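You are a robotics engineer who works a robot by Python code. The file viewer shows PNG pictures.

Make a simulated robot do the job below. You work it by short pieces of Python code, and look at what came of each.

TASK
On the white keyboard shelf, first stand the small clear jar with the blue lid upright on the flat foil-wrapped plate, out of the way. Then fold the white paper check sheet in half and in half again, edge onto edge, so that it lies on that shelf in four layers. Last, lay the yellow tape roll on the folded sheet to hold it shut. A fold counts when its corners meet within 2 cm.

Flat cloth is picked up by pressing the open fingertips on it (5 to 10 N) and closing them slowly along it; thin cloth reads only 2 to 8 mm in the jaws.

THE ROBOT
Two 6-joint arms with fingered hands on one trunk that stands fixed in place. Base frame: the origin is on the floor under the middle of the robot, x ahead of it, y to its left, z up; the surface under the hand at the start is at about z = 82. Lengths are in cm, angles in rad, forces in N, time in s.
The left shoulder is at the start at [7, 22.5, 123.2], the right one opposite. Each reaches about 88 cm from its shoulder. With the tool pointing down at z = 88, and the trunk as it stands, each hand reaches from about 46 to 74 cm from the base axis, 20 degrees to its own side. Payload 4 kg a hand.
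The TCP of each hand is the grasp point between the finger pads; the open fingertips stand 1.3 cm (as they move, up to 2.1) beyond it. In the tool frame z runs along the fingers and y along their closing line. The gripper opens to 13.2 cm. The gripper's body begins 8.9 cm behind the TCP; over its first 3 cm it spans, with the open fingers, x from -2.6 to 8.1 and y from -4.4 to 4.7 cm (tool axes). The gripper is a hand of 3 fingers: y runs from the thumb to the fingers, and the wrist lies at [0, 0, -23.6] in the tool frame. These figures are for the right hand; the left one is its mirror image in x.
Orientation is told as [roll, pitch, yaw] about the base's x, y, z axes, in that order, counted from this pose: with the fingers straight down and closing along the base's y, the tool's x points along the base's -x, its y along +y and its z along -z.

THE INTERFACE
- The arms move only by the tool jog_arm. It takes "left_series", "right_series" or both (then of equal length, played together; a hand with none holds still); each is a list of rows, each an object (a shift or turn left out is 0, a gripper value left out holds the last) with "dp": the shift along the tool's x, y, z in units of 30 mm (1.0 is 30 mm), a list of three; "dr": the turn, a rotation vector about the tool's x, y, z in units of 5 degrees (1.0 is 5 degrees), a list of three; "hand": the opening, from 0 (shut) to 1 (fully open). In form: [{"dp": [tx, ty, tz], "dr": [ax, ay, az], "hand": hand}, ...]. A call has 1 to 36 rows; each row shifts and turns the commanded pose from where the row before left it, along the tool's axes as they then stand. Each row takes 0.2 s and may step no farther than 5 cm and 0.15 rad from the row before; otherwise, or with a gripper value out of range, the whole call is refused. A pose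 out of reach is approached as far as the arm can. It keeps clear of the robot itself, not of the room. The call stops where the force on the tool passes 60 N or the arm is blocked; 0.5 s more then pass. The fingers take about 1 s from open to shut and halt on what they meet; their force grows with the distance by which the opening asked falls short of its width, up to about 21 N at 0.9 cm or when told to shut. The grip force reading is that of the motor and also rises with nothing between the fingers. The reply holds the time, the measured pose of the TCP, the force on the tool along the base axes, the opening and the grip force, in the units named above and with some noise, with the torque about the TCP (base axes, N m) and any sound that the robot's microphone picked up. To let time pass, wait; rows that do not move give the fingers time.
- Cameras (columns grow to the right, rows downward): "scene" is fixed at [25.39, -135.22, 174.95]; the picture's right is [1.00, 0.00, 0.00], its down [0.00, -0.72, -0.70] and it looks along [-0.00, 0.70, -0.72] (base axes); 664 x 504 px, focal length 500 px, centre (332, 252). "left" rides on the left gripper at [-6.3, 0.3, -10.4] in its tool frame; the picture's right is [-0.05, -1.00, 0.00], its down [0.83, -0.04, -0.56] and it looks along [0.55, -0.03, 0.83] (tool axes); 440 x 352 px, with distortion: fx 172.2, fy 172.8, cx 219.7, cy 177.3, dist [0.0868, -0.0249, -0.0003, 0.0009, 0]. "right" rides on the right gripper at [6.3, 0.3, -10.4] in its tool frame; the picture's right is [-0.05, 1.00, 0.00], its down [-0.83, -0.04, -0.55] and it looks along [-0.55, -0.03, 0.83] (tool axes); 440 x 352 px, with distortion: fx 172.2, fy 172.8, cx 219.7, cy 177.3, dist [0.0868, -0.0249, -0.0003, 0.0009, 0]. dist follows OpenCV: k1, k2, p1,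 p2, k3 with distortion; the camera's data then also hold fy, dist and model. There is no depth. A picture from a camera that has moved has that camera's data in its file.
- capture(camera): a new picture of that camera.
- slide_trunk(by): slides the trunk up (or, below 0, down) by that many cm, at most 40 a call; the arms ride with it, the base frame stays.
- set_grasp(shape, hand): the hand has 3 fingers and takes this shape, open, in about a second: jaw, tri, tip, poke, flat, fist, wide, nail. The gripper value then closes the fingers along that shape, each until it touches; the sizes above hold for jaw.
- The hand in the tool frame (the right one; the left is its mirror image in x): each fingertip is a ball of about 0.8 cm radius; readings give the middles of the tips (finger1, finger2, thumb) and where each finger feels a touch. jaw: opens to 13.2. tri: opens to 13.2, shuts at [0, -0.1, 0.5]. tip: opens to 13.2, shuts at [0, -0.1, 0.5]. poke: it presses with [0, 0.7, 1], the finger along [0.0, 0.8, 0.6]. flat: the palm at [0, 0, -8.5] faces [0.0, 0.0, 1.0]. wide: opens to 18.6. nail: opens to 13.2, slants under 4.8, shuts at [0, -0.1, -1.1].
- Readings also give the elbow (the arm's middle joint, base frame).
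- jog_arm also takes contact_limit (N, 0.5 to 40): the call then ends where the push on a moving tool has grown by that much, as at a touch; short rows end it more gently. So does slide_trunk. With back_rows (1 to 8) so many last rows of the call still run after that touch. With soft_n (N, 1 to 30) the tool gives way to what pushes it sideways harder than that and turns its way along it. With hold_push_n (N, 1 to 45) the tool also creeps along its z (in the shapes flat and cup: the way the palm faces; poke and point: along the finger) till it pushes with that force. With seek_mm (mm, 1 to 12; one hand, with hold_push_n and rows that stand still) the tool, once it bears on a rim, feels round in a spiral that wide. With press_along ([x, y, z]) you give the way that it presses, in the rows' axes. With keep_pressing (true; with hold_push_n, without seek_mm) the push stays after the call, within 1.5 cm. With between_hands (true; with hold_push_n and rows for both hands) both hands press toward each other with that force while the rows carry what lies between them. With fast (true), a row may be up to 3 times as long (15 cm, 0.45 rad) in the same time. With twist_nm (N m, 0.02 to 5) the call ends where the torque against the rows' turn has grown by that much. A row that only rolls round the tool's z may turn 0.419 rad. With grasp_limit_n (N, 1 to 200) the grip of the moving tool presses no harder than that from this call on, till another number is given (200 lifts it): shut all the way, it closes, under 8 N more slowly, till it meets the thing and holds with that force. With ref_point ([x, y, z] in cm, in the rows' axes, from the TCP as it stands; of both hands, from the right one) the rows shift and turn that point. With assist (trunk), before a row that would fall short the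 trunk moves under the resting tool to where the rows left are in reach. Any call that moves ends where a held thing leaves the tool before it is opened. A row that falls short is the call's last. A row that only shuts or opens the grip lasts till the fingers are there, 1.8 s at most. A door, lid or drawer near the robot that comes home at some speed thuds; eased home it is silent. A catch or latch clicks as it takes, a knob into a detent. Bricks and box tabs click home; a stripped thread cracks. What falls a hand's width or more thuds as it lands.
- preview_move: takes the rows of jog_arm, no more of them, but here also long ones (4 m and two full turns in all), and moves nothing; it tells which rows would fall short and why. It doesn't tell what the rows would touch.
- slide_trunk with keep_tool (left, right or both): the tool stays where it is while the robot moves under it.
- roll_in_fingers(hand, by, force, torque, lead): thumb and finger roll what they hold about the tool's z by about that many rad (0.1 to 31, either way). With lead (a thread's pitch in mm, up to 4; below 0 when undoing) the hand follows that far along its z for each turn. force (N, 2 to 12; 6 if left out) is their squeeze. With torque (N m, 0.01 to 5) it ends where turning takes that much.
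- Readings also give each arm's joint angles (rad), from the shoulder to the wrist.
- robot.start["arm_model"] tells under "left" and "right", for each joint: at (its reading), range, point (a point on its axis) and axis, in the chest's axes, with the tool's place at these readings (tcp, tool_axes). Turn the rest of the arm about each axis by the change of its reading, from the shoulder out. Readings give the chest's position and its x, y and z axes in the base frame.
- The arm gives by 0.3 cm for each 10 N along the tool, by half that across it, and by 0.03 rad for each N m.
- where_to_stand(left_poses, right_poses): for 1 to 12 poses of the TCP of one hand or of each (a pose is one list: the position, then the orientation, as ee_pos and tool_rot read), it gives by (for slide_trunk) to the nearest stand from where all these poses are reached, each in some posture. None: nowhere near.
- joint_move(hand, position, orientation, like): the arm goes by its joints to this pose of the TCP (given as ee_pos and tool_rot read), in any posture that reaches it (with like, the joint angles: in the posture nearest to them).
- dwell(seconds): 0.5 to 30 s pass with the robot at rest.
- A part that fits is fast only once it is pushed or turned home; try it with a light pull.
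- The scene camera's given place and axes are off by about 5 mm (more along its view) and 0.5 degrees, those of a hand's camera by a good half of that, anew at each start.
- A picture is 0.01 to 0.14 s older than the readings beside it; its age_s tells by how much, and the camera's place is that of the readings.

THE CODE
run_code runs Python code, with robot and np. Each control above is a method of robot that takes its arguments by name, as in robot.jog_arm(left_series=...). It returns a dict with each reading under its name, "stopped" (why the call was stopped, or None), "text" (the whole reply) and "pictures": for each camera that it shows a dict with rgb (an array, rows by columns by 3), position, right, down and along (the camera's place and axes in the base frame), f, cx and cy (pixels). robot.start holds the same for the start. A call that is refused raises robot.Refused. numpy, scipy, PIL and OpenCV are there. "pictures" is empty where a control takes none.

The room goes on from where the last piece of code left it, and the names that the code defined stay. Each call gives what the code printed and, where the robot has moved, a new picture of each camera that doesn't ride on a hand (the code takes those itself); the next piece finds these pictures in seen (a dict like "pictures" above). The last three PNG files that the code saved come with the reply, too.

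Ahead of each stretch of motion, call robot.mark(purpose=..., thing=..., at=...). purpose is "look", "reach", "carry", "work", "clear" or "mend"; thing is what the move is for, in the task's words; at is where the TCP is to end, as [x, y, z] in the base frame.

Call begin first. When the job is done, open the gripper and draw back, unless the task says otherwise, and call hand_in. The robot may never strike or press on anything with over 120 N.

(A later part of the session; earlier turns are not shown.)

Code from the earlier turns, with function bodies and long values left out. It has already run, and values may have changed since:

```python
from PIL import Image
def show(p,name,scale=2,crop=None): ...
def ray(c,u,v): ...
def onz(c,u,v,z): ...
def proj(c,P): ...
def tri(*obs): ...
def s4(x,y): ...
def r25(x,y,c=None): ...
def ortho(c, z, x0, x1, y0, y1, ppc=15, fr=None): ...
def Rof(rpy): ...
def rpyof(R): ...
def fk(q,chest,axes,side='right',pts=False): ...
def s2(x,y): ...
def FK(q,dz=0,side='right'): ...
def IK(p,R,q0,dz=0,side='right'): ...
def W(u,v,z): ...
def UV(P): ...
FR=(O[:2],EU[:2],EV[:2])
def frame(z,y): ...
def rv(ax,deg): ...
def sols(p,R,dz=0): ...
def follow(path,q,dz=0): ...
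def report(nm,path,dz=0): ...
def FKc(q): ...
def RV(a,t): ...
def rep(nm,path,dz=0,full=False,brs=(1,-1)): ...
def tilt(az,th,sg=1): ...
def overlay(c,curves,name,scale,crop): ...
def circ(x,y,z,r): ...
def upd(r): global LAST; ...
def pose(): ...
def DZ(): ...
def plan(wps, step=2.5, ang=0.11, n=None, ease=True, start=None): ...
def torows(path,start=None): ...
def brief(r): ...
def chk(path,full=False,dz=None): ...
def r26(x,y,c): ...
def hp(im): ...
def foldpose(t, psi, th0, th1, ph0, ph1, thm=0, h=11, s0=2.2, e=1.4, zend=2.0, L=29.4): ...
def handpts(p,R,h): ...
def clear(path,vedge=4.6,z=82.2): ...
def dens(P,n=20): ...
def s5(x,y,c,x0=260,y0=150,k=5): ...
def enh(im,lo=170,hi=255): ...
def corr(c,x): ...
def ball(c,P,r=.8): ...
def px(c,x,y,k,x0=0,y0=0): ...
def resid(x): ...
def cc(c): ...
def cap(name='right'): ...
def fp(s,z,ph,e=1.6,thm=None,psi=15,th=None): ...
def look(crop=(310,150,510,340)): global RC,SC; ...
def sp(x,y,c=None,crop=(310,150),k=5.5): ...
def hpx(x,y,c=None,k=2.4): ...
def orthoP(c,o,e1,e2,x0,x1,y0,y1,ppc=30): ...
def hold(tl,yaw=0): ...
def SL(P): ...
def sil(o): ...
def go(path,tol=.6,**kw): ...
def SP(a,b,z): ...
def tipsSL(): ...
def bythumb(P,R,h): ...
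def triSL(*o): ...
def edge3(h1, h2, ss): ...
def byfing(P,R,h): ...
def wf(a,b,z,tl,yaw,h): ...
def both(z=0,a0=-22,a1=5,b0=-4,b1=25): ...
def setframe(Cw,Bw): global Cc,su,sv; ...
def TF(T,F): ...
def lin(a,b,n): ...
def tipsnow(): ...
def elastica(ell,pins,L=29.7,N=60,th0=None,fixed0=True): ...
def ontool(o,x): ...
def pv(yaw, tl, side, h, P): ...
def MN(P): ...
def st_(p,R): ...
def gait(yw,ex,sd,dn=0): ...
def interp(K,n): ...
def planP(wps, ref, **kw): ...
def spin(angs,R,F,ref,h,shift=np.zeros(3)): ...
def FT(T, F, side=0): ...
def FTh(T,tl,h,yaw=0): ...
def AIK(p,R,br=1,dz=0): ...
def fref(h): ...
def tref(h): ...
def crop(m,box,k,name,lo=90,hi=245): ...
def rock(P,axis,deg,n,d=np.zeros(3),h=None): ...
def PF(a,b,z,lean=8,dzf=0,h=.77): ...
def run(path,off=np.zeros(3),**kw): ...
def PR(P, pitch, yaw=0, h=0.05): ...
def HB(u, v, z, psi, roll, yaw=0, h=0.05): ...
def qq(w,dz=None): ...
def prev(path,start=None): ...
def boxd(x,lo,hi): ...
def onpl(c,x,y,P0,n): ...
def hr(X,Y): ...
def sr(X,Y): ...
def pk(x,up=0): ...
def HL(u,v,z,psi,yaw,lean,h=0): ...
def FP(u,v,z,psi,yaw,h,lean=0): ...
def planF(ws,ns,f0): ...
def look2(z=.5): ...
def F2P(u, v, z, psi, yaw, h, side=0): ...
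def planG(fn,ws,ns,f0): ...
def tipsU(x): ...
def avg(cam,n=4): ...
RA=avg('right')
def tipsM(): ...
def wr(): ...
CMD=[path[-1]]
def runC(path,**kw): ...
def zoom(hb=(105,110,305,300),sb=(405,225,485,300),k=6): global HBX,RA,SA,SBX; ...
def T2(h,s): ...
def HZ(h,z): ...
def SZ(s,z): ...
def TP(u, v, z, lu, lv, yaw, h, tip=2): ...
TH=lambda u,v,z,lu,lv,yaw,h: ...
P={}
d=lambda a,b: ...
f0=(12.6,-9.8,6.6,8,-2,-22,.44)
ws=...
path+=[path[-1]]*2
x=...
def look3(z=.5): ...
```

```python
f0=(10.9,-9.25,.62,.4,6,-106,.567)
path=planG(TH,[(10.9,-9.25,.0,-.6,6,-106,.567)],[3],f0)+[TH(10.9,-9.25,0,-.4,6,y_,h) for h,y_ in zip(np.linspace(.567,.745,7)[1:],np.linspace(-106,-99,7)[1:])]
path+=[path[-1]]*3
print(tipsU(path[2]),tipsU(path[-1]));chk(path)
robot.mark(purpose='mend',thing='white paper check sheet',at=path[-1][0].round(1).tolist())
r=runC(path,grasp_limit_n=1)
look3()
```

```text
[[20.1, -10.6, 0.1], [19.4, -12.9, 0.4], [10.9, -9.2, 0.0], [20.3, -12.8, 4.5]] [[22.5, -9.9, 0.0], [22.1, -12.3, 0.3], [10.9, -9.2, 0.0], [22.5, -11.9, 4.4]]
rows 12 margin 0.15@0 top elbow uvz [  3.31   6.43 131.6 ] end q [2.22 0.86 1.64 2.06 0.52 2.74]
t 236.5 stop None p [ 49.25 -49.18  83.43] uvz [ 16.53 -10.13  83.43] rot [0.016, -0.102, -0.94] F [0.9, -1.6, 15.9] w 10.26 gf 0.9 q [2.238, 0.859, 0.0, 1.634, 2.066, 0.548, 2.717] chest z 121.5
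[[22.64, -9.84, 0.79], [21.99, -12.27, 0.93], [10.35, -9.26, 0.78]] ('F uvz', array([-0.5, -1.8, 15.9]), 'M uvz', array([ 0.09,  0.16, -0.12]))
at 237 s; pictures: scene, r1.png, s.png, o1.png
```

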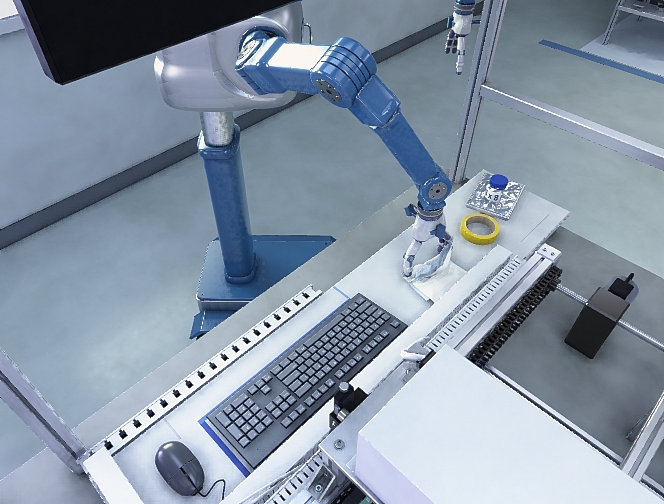

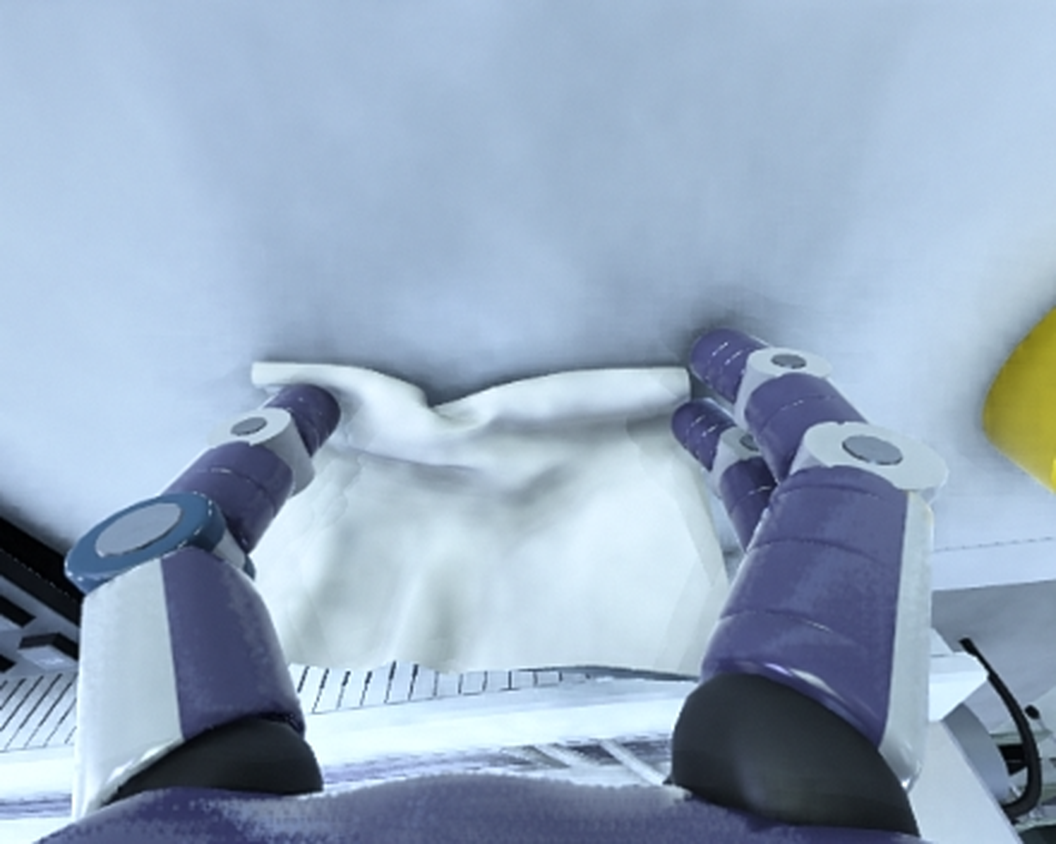

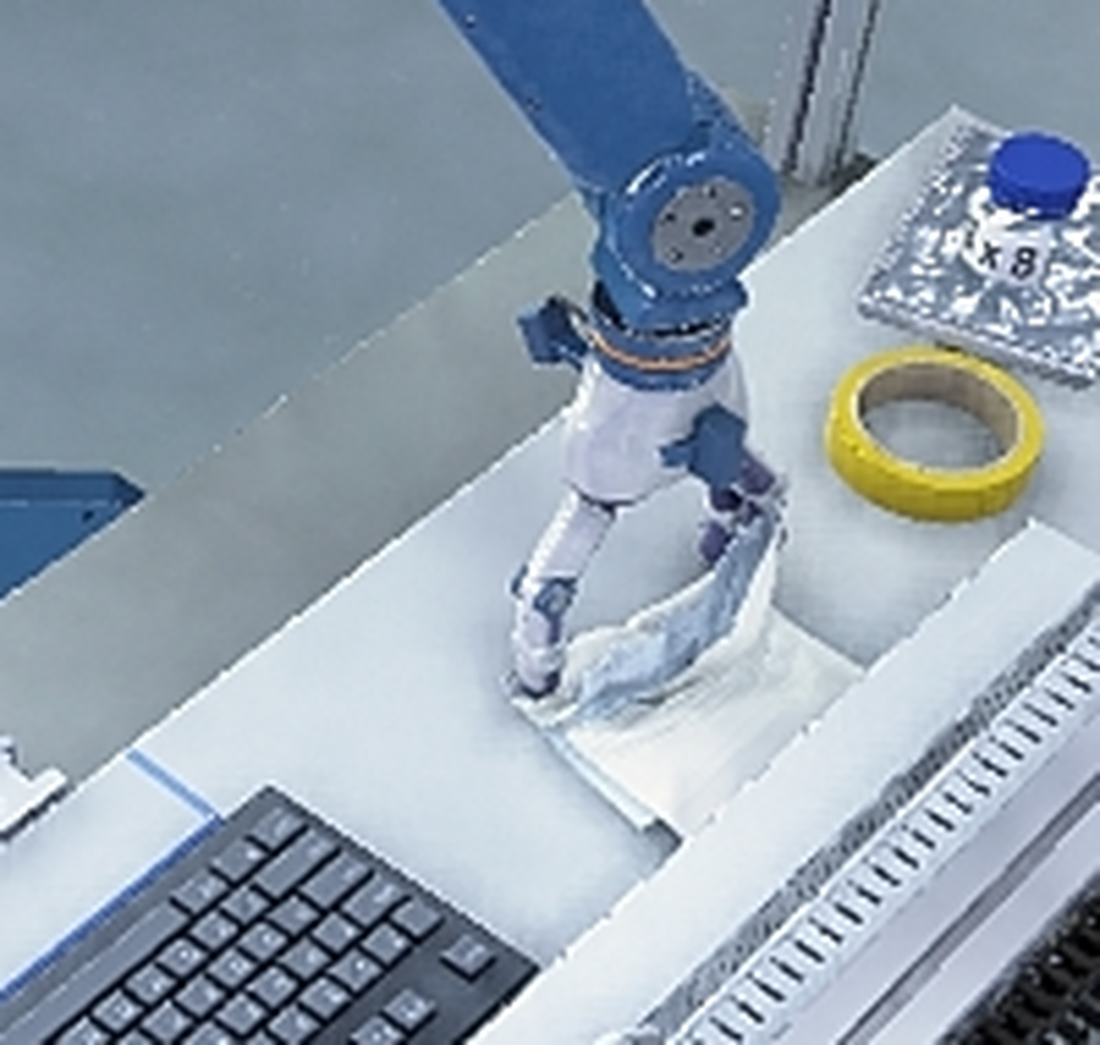

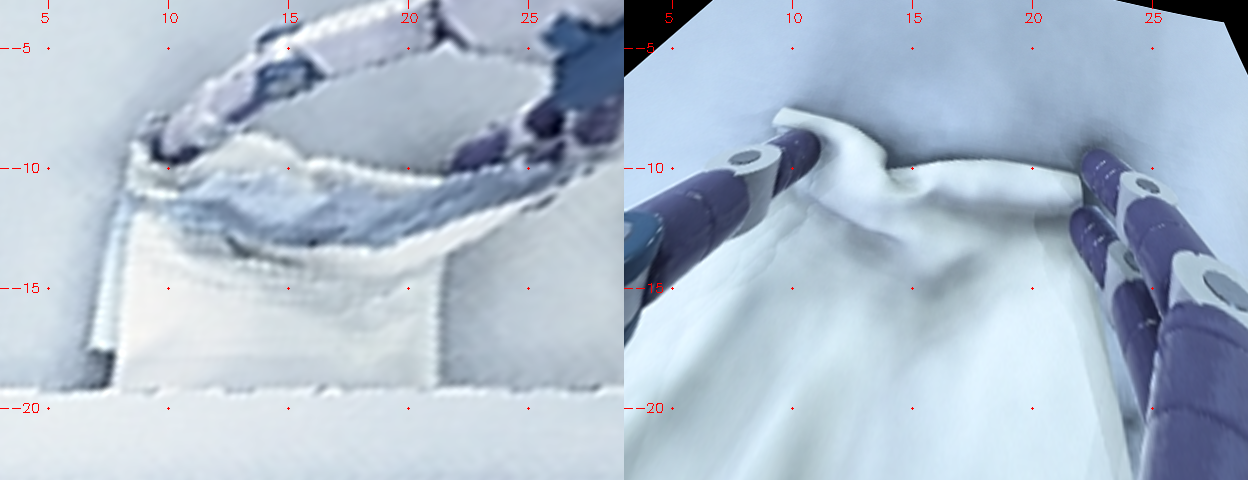

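```python
zoom(hb=(95,135,305,290),sb=(395,232,475,310),k=5)
crop(RA['m'],(130,140,240,215),10,'c3.png',150,245)
```

```text
at 237 s; pictures: c1.png, c2.png, c3.png
```

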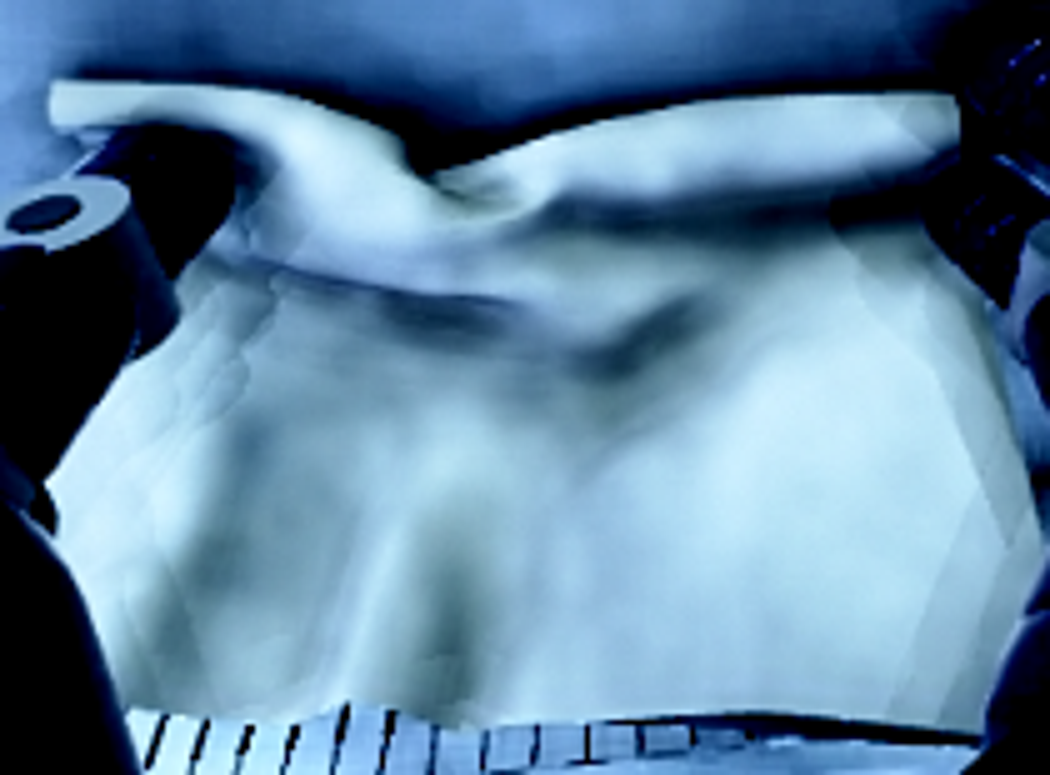

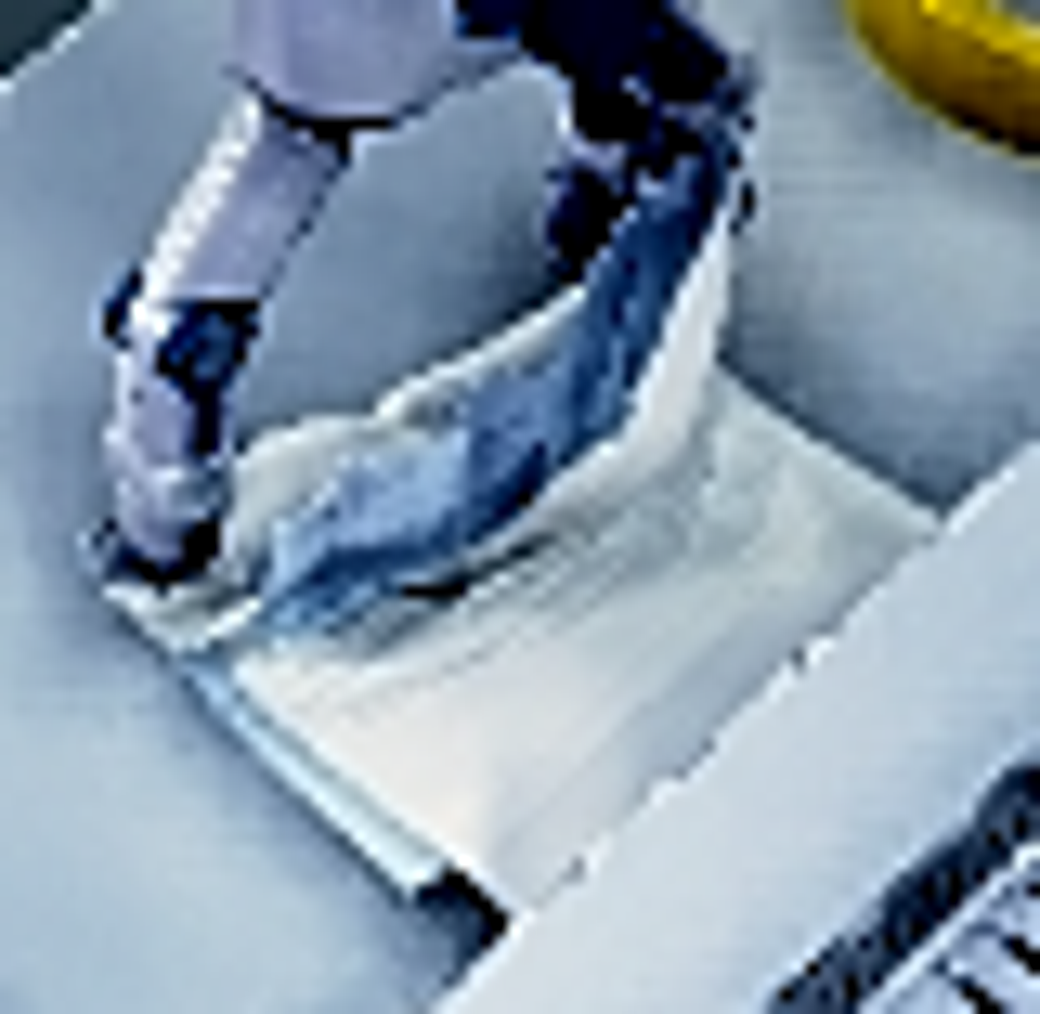

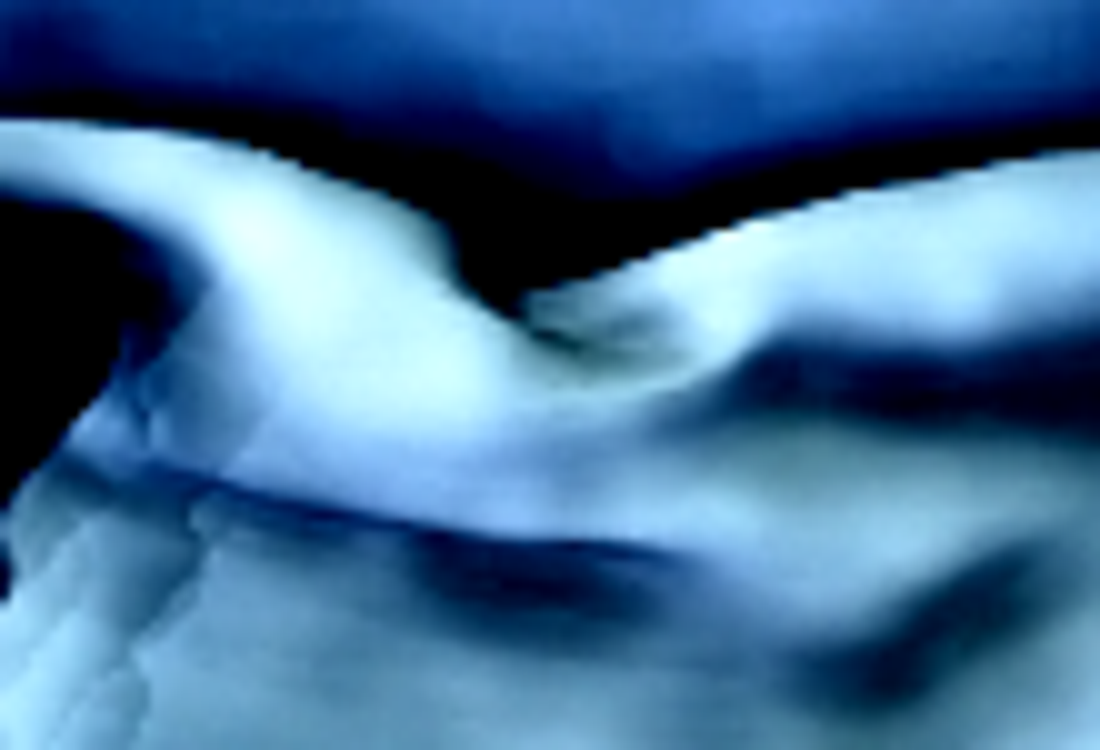

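```python
f0=(10.9,-9.25,0,-.4,6,-99,.745)
ws=[(10.9,-9.25,.55,-9,3,-97,.745),(10.9,-9.25,.55,-12,0,-95,.56),(10.9,-9.25,.55,-11,-1,-95.5,.56),(10.9,-9.25,.45,-.8,-2,-96,.56)]
path=planG(TH,ws,[4,5,1,5],f0);path+=[path[-1]]*2
for x in path[1::2]: print(tipsU(x))
chk(path);prev(path,CMD[0][:2])
robot.mark(purpose='mend',thing='white paper check sheet',at=path[-1][0].round(1).tolist())
r=runC(path,grasp_limit_n=2)
look3()
```

```text
[[22.5, -9.6, 1.4], [22.1, -12.0, 1.6], [10.9, -9.2, 0.4], [22.1, -11.8, 5.7]]
[[22.4, -9.4, 2.3], [22.1, -11.8, 2.4], [10.9, -9.2, 0.5], [21.9, -11.7, 6.5]]
[[21.5, -9.1, 2.5], [21.2, -11.5, 2.5], [10.9, -9.2, 0.5], [21.1, -11.5, 6.6]]
[[20.2, -8.9, 2.4], [19.9, -11.3, 2.4], [10.9, -9.2, 0.5], [20.0, -11.3, 6.6]]
[[19.9, -8.9, 2.2], [19.7, -11.4, 2.1], [10.9, -9.2, 0.5], [19.9, -11.5, 6.4]]
[[20.0, -9.0, 1.7], [19.8, -11.4, 1.6], [10.9, -9.2, 0.5], [20.2, -11.6, 5.8]]
[[20.1, -9.0, 1.0], [19.8, -11.4, 0.9], [10.9, -9.2, 0.5], [20.5, -11.7, 5.0]]
[[20.1, -9.0, 0.5], [19.8, -11.4, 0.4], [10.9, -9.2, 0.5], [20.7, -11.7, 4.5]]
rows 17 margin 0.34@0 top elbow uvz [  1.43   6.69 131.35] end q [2.2  0.87 1.53 2.37 0.66 2.36]
every row is in reach
t 240.1 stop None p [ 48.25 -49.87  83.31] uvz [15.33 -9.91 83.31] rot [0.013, 0.034, -0.885] F [-0.6, -0.5, 9.6] w 6.96 gf 1.1 q [2.206, 0.873, 0.0, 1.522, 2.379, 0.665, 2.346] chest z 121.63
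[[19.44, -9.09, 0.81], [19.39, -11.46, 0.66], [10.6, -9.45, 0.65]] ('F uvz', array([-0.8,  0.1,  9.6]), 'M uvz', array([-0.08, -0.08,  0.01]))
at 240 s; pictures: scene, r1.png, s.png, o1.png
```

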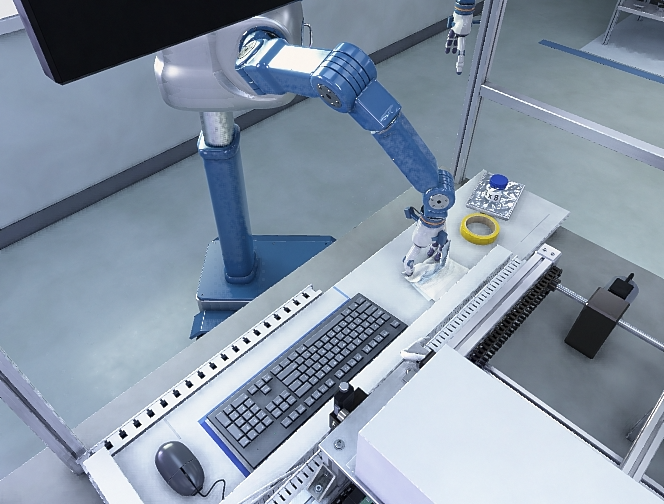

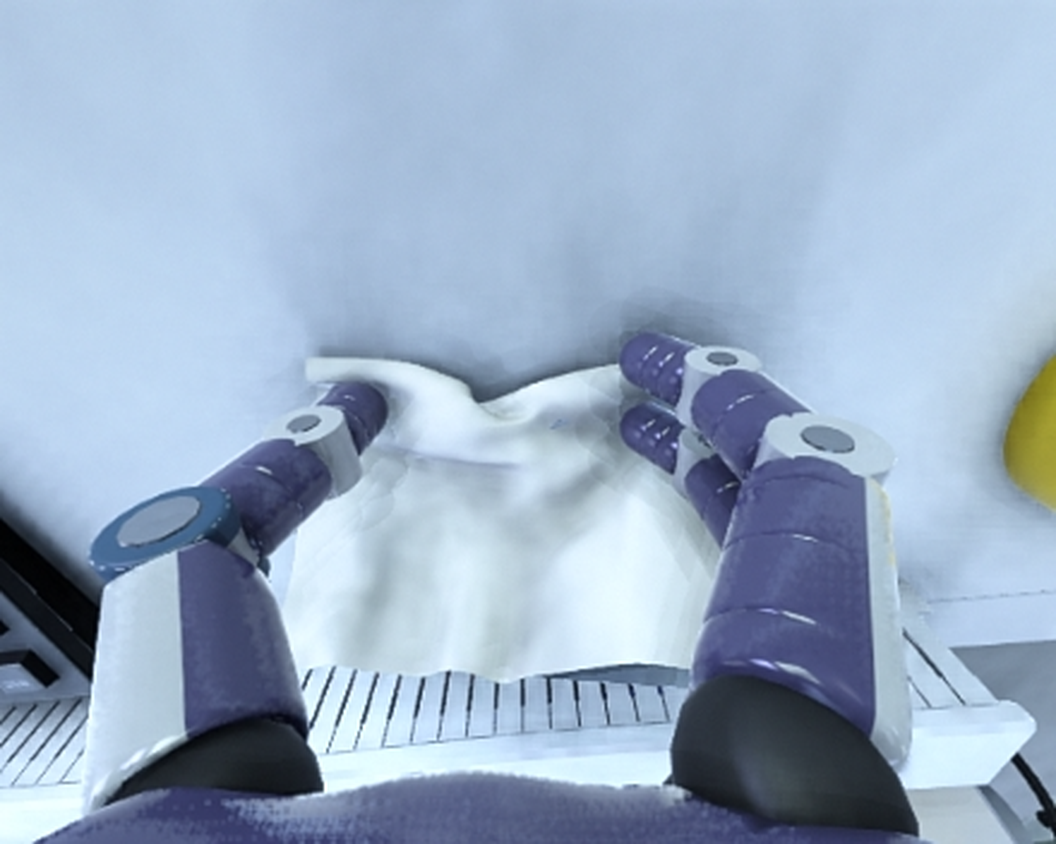

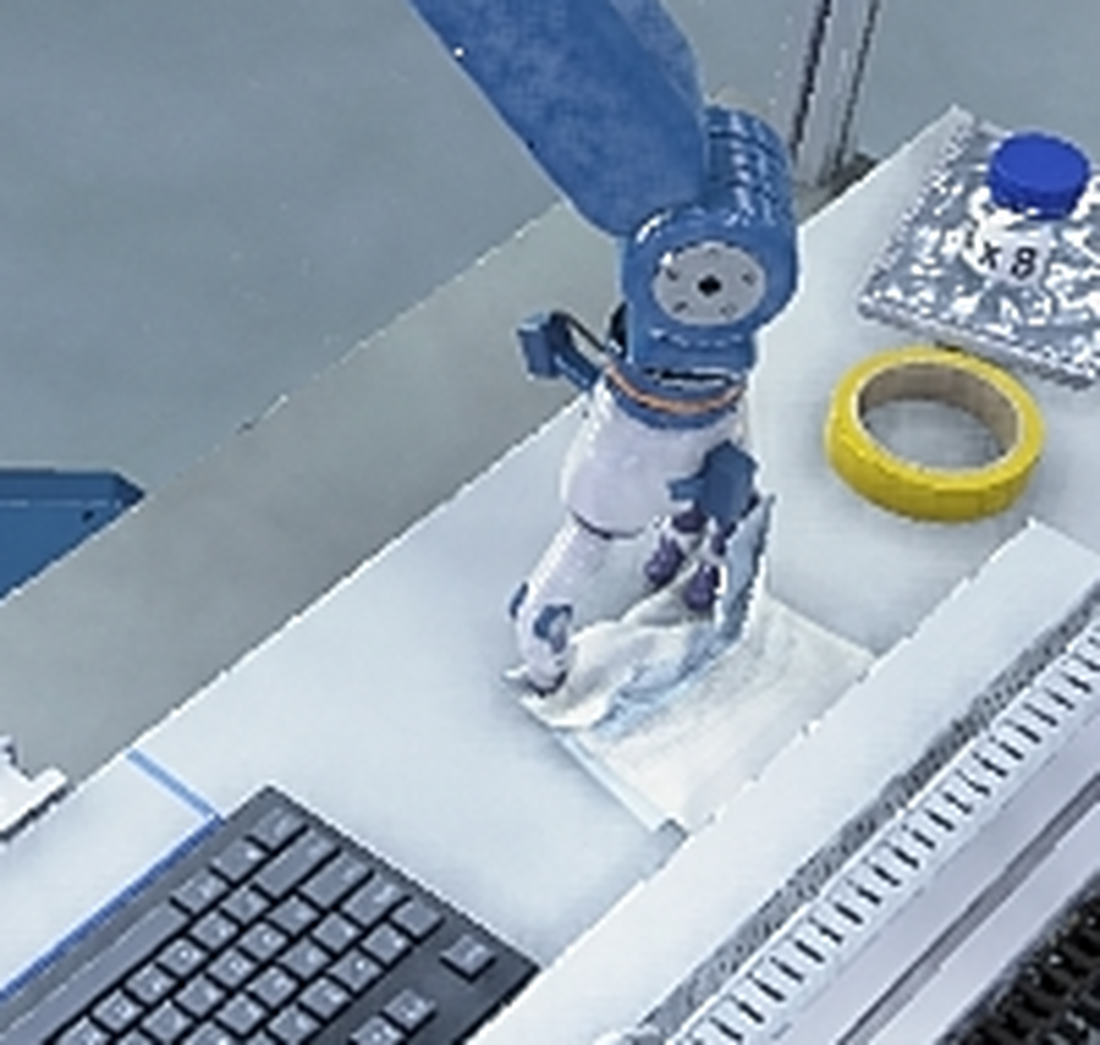

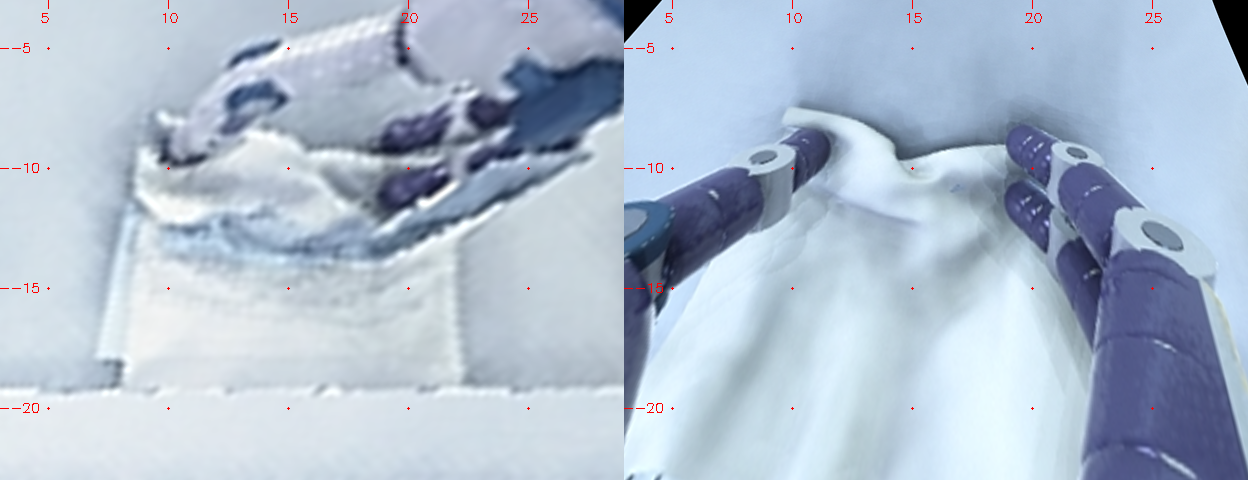

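```python
f0=(10.9,-9.25,.45,-.8,-2,-96,.56)
path=planG(TH,[(10.9,-9.25,-.05,-1.3,-2,-96,.56)],[3],f0)
N=6
for i in range(1,N+1):
    t=i/N;path.append(TH(10.9+.3*t,-9.25+1.2*t,-.05,-1.3+.2*t,-2,-96+2*t,.56+.15*t))
path+=[path[-1]]*3
print(tipsU(path[2]),tipsU(path[-1]));chk(path)
robot.mark(purpose='mend',thing='white paper check sheet',at=path[-1][0].round(1).tolist())
r=runC(path,grasp_limit_n=1)
look3()
```

```text
[[20.1, -9.0, 0.1], [19.8, -11.4, -0.0], [10.9, -9.2, -0.0], [20.7, -11.7, 4.1]] [[22.3, -7.6, 0.1], [22.2, -10.0, -0.0], [11.2, -8.0, -0.0], [22.6, -10.2, 4.1]]
rows 12 margin 0.47@2 top elbow uvz [  4.07   6.23 131.24] end q [2.19 0.84 1.57 2.37 0.61 2.37]
t 242.9 stop None p [ 48.26 -47.87  83.49] uvz [16.75 -8.51 83.49] rot [0.013, 0.025, -0.851] F [-0.5, -1.9, 22.5] w 9.38 gf 0.0 q [2.213, 0.84, 0.0, 1.576, 2.347, 0.627, 2.388] chest z 121.39
[[22.16, -7.68, 0.93], [22.27, -10.07, 0.76], [11.14, -8.13, 0.85]] ('F uvz', array([-1.7, -1. , 22.5]), 'M uvz', array([-0.19, -0.06,  0.03]))
at 243 s; pictures: scene, r1.png, s.png, o1.png
```

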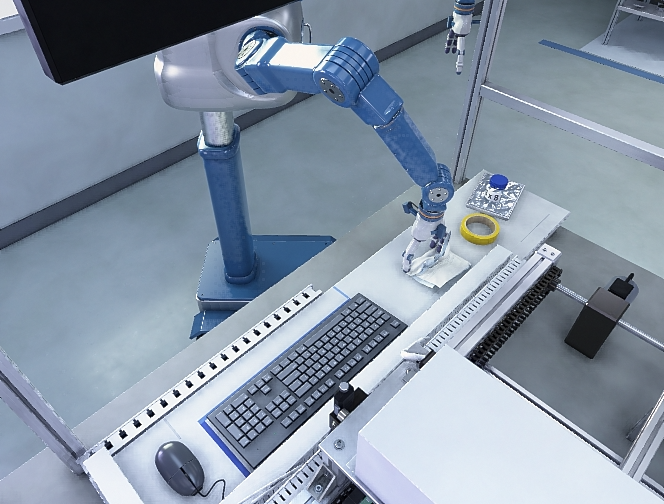

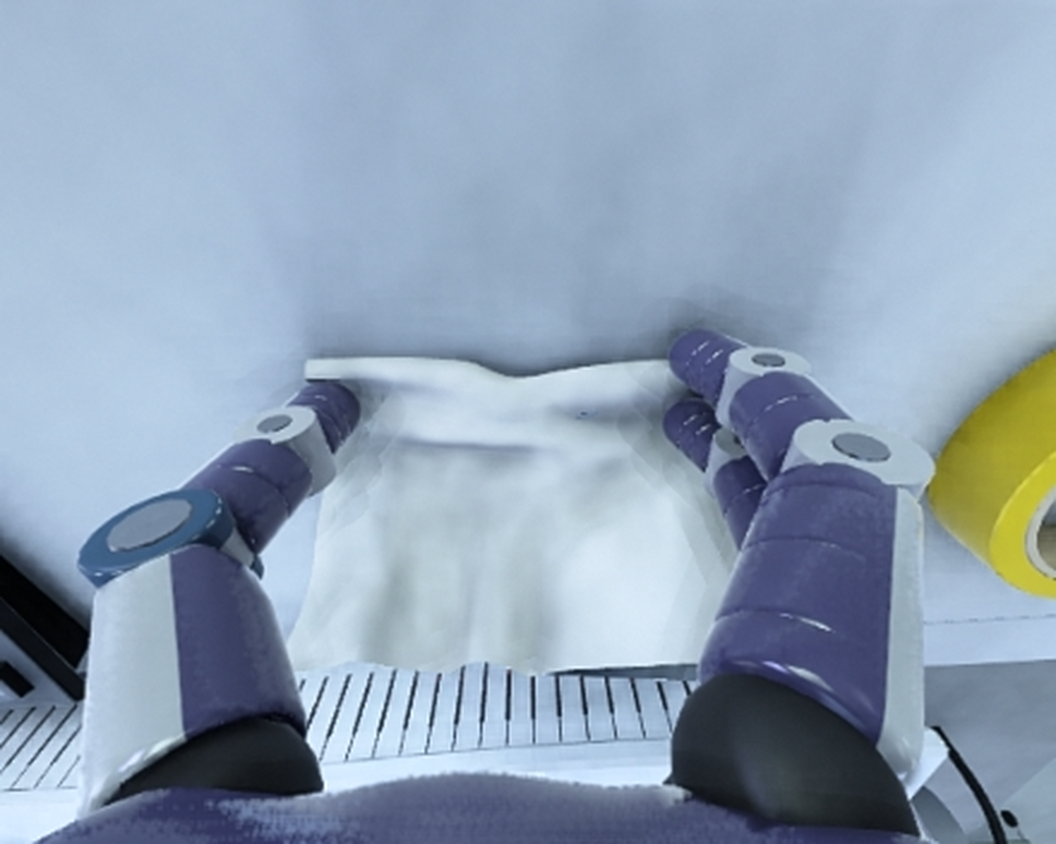

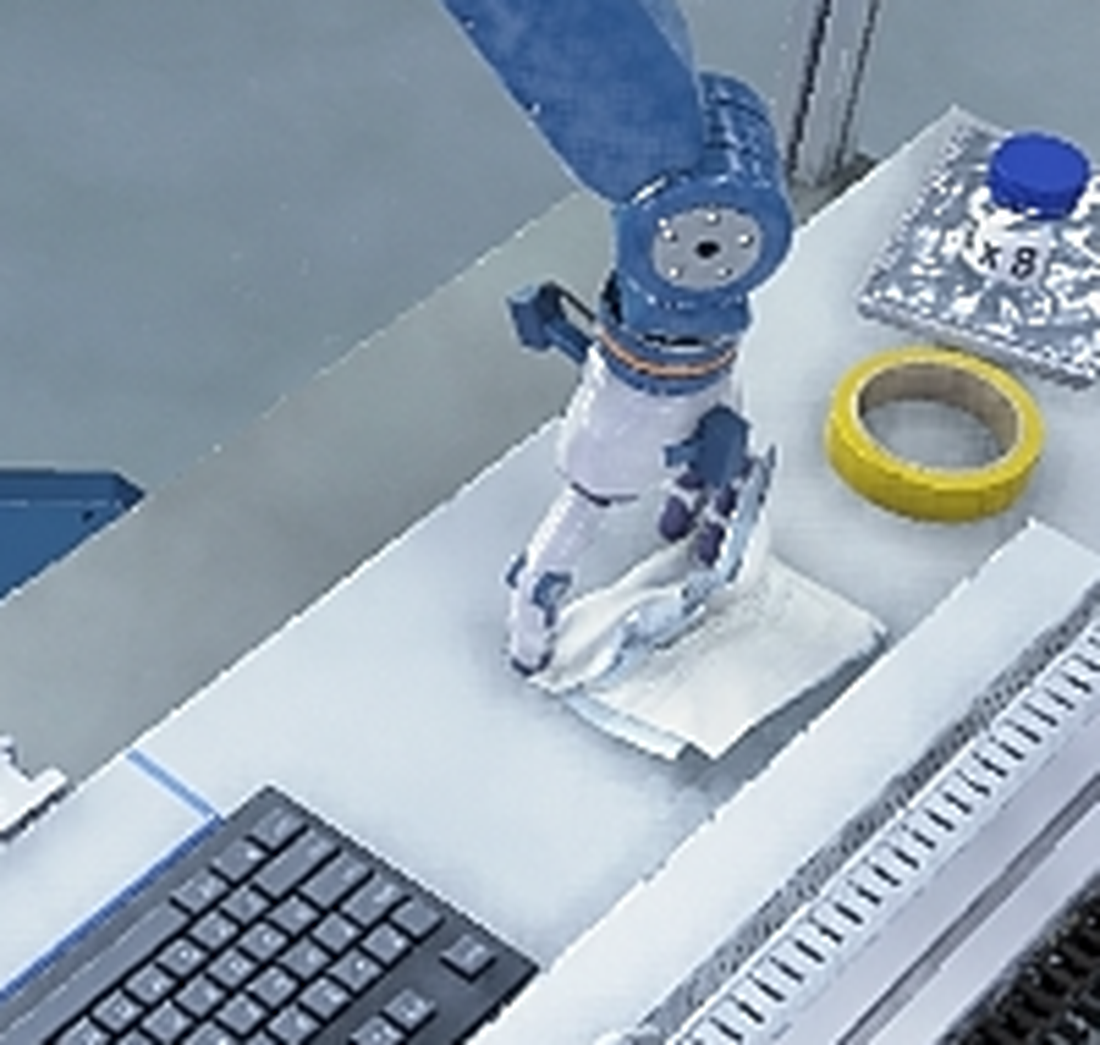

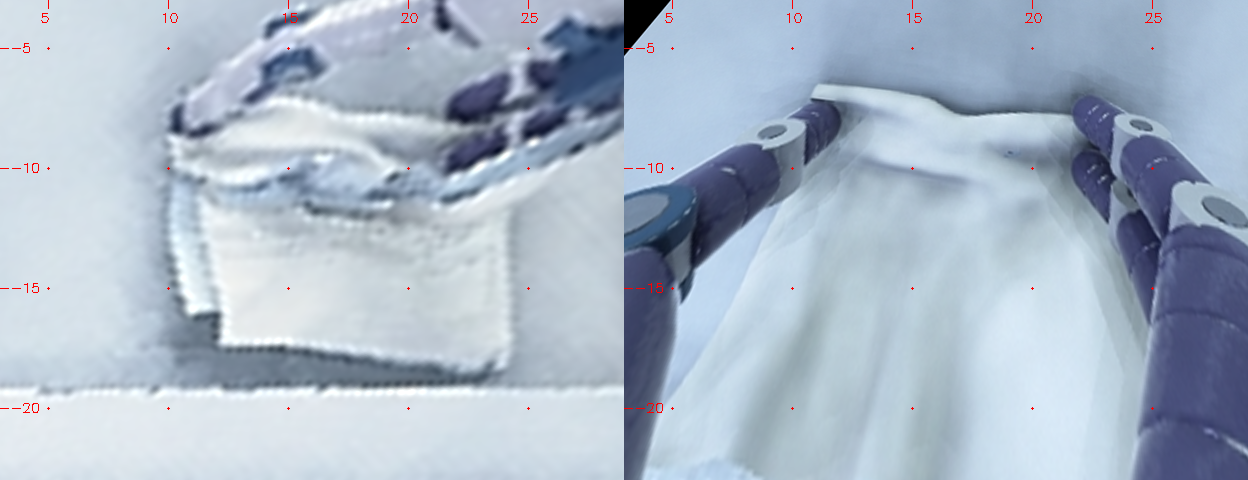

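```python
zoom(hb=(95,135,305,290),sb=(395,225,480,300),k=5)
```

```text
at 243 s; pictures: c1.png, c2.png
```

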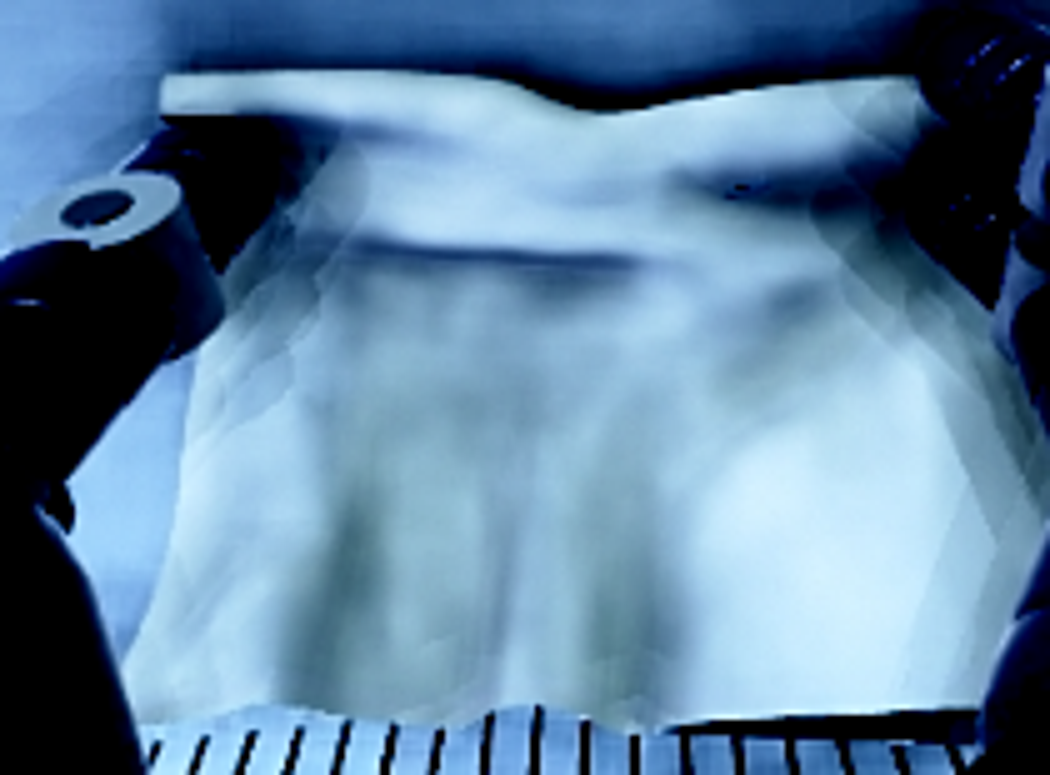

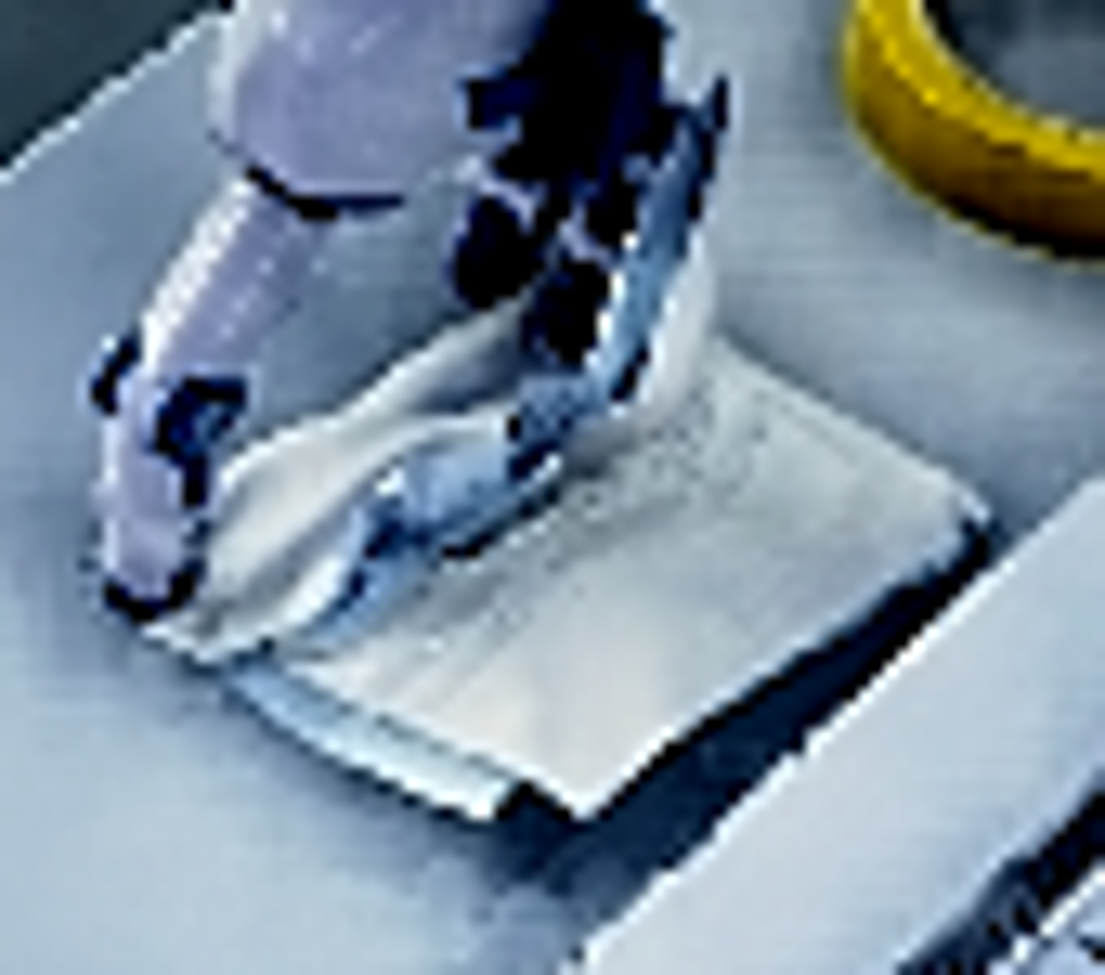

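```python
TC=lambda u,v,z,lu,lv,yaw,h:TP(u,v,z,lu,lv,yaw,h,2)
f0=(11.2,-8.05,-.05,-1.1,-2,-94,.71)
ws=[(11.2,-7.9,1.4,-1,-1,-94,.71),(11.3,-7.4,4.2,-1,4,-94,.71),(11.4,-8.6,6.0,-1,8,-94,.71),(11.4,-10.8,5.4,-1,8,-94,.71),(11.3,-12.7,3.4,-1,5,-94,.71),(11.3,-13.6,1.3,-1,1,-94,.71),(11.3,-13.7,.55,-.9,0,-94,.71)]
path=planG(TH,ws,[2,3,3,3,3,4,2],f0);path+=[path[-1]]*2
for x in path[1::3]: print(tipsU(x))
chk(path)
robot.mark(purpose='work',thing='white paper check sheet',at=path[-1][0].round(1).tolist())
r=runC(path,grasp_limit_n=1)
look3()
```

```text
[[22.4, -7.5, 1.5], [22.2, -9.9, 1.5], [11.2, -7.9, 1.4], [22.6, -10.0, 5.6]]
[[22.5, -7.0, 4.3], [22.3, -9.4, 4.4], [11.3, -7.4, 4.2], [22.7, -9.1, 8.6]]
[[22.6, -8.2, 6.0], [22.4, -10.6, 6.4], [11.4, -8.6, 6.0], [22.8, -10.0, 10.5]]
[[22.6, -10.4, 5.4], [22.4, -12.8, 5.8], [11.4, -10.8, 5.4], [22.8, -12.2, 9.9]]
[[22.5, -12.3, 3.5], [22.3, -14.7, 3.7], [11.3, -12.7, 3.4], [22.7, -14.4, 7.8]]
[[22.5, -13.0, 1.8], [22.3, -15.5, 1.9], [11.3, -13.5, 1.8], [22.7, -15.4, 6.0]]
[[22.5, -13.3, 0.6], [22.3, -15.7, 0.6], [11.3, -13.7, 0.5], [22.7, -15.7, 4.8]]
rows 22 margin 0.19@6 top elbow uvz [ -1.15   8.16 133.5 ] end q [2.09 0.77 1.34 2.6  0.68 2.16]
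t 247.5 stop None p [ 52.15 -51.88  83.46] uvz [ 16.67 -14.09  83.46] rot [0.018, 0.001, -0.851] F [0.0, -0.5, 7.7] w 9.42 gf 0.0 q [2.093, 0.773, 0.0, 1.337, 2.606, 0.681, 2.149] chest z 121.43
[[22.22, -13.24, 0.8], [22.11, -15.55, 0.93], [11.06, -13.72, 0.79]] ('F uvz', array([-0.4, -0.4,  7.7]), 'M uvz', array([-0.01,  0.04, -0.01]))
at 248 s; pictures: scene, r1.png, s.png, o1.png
```

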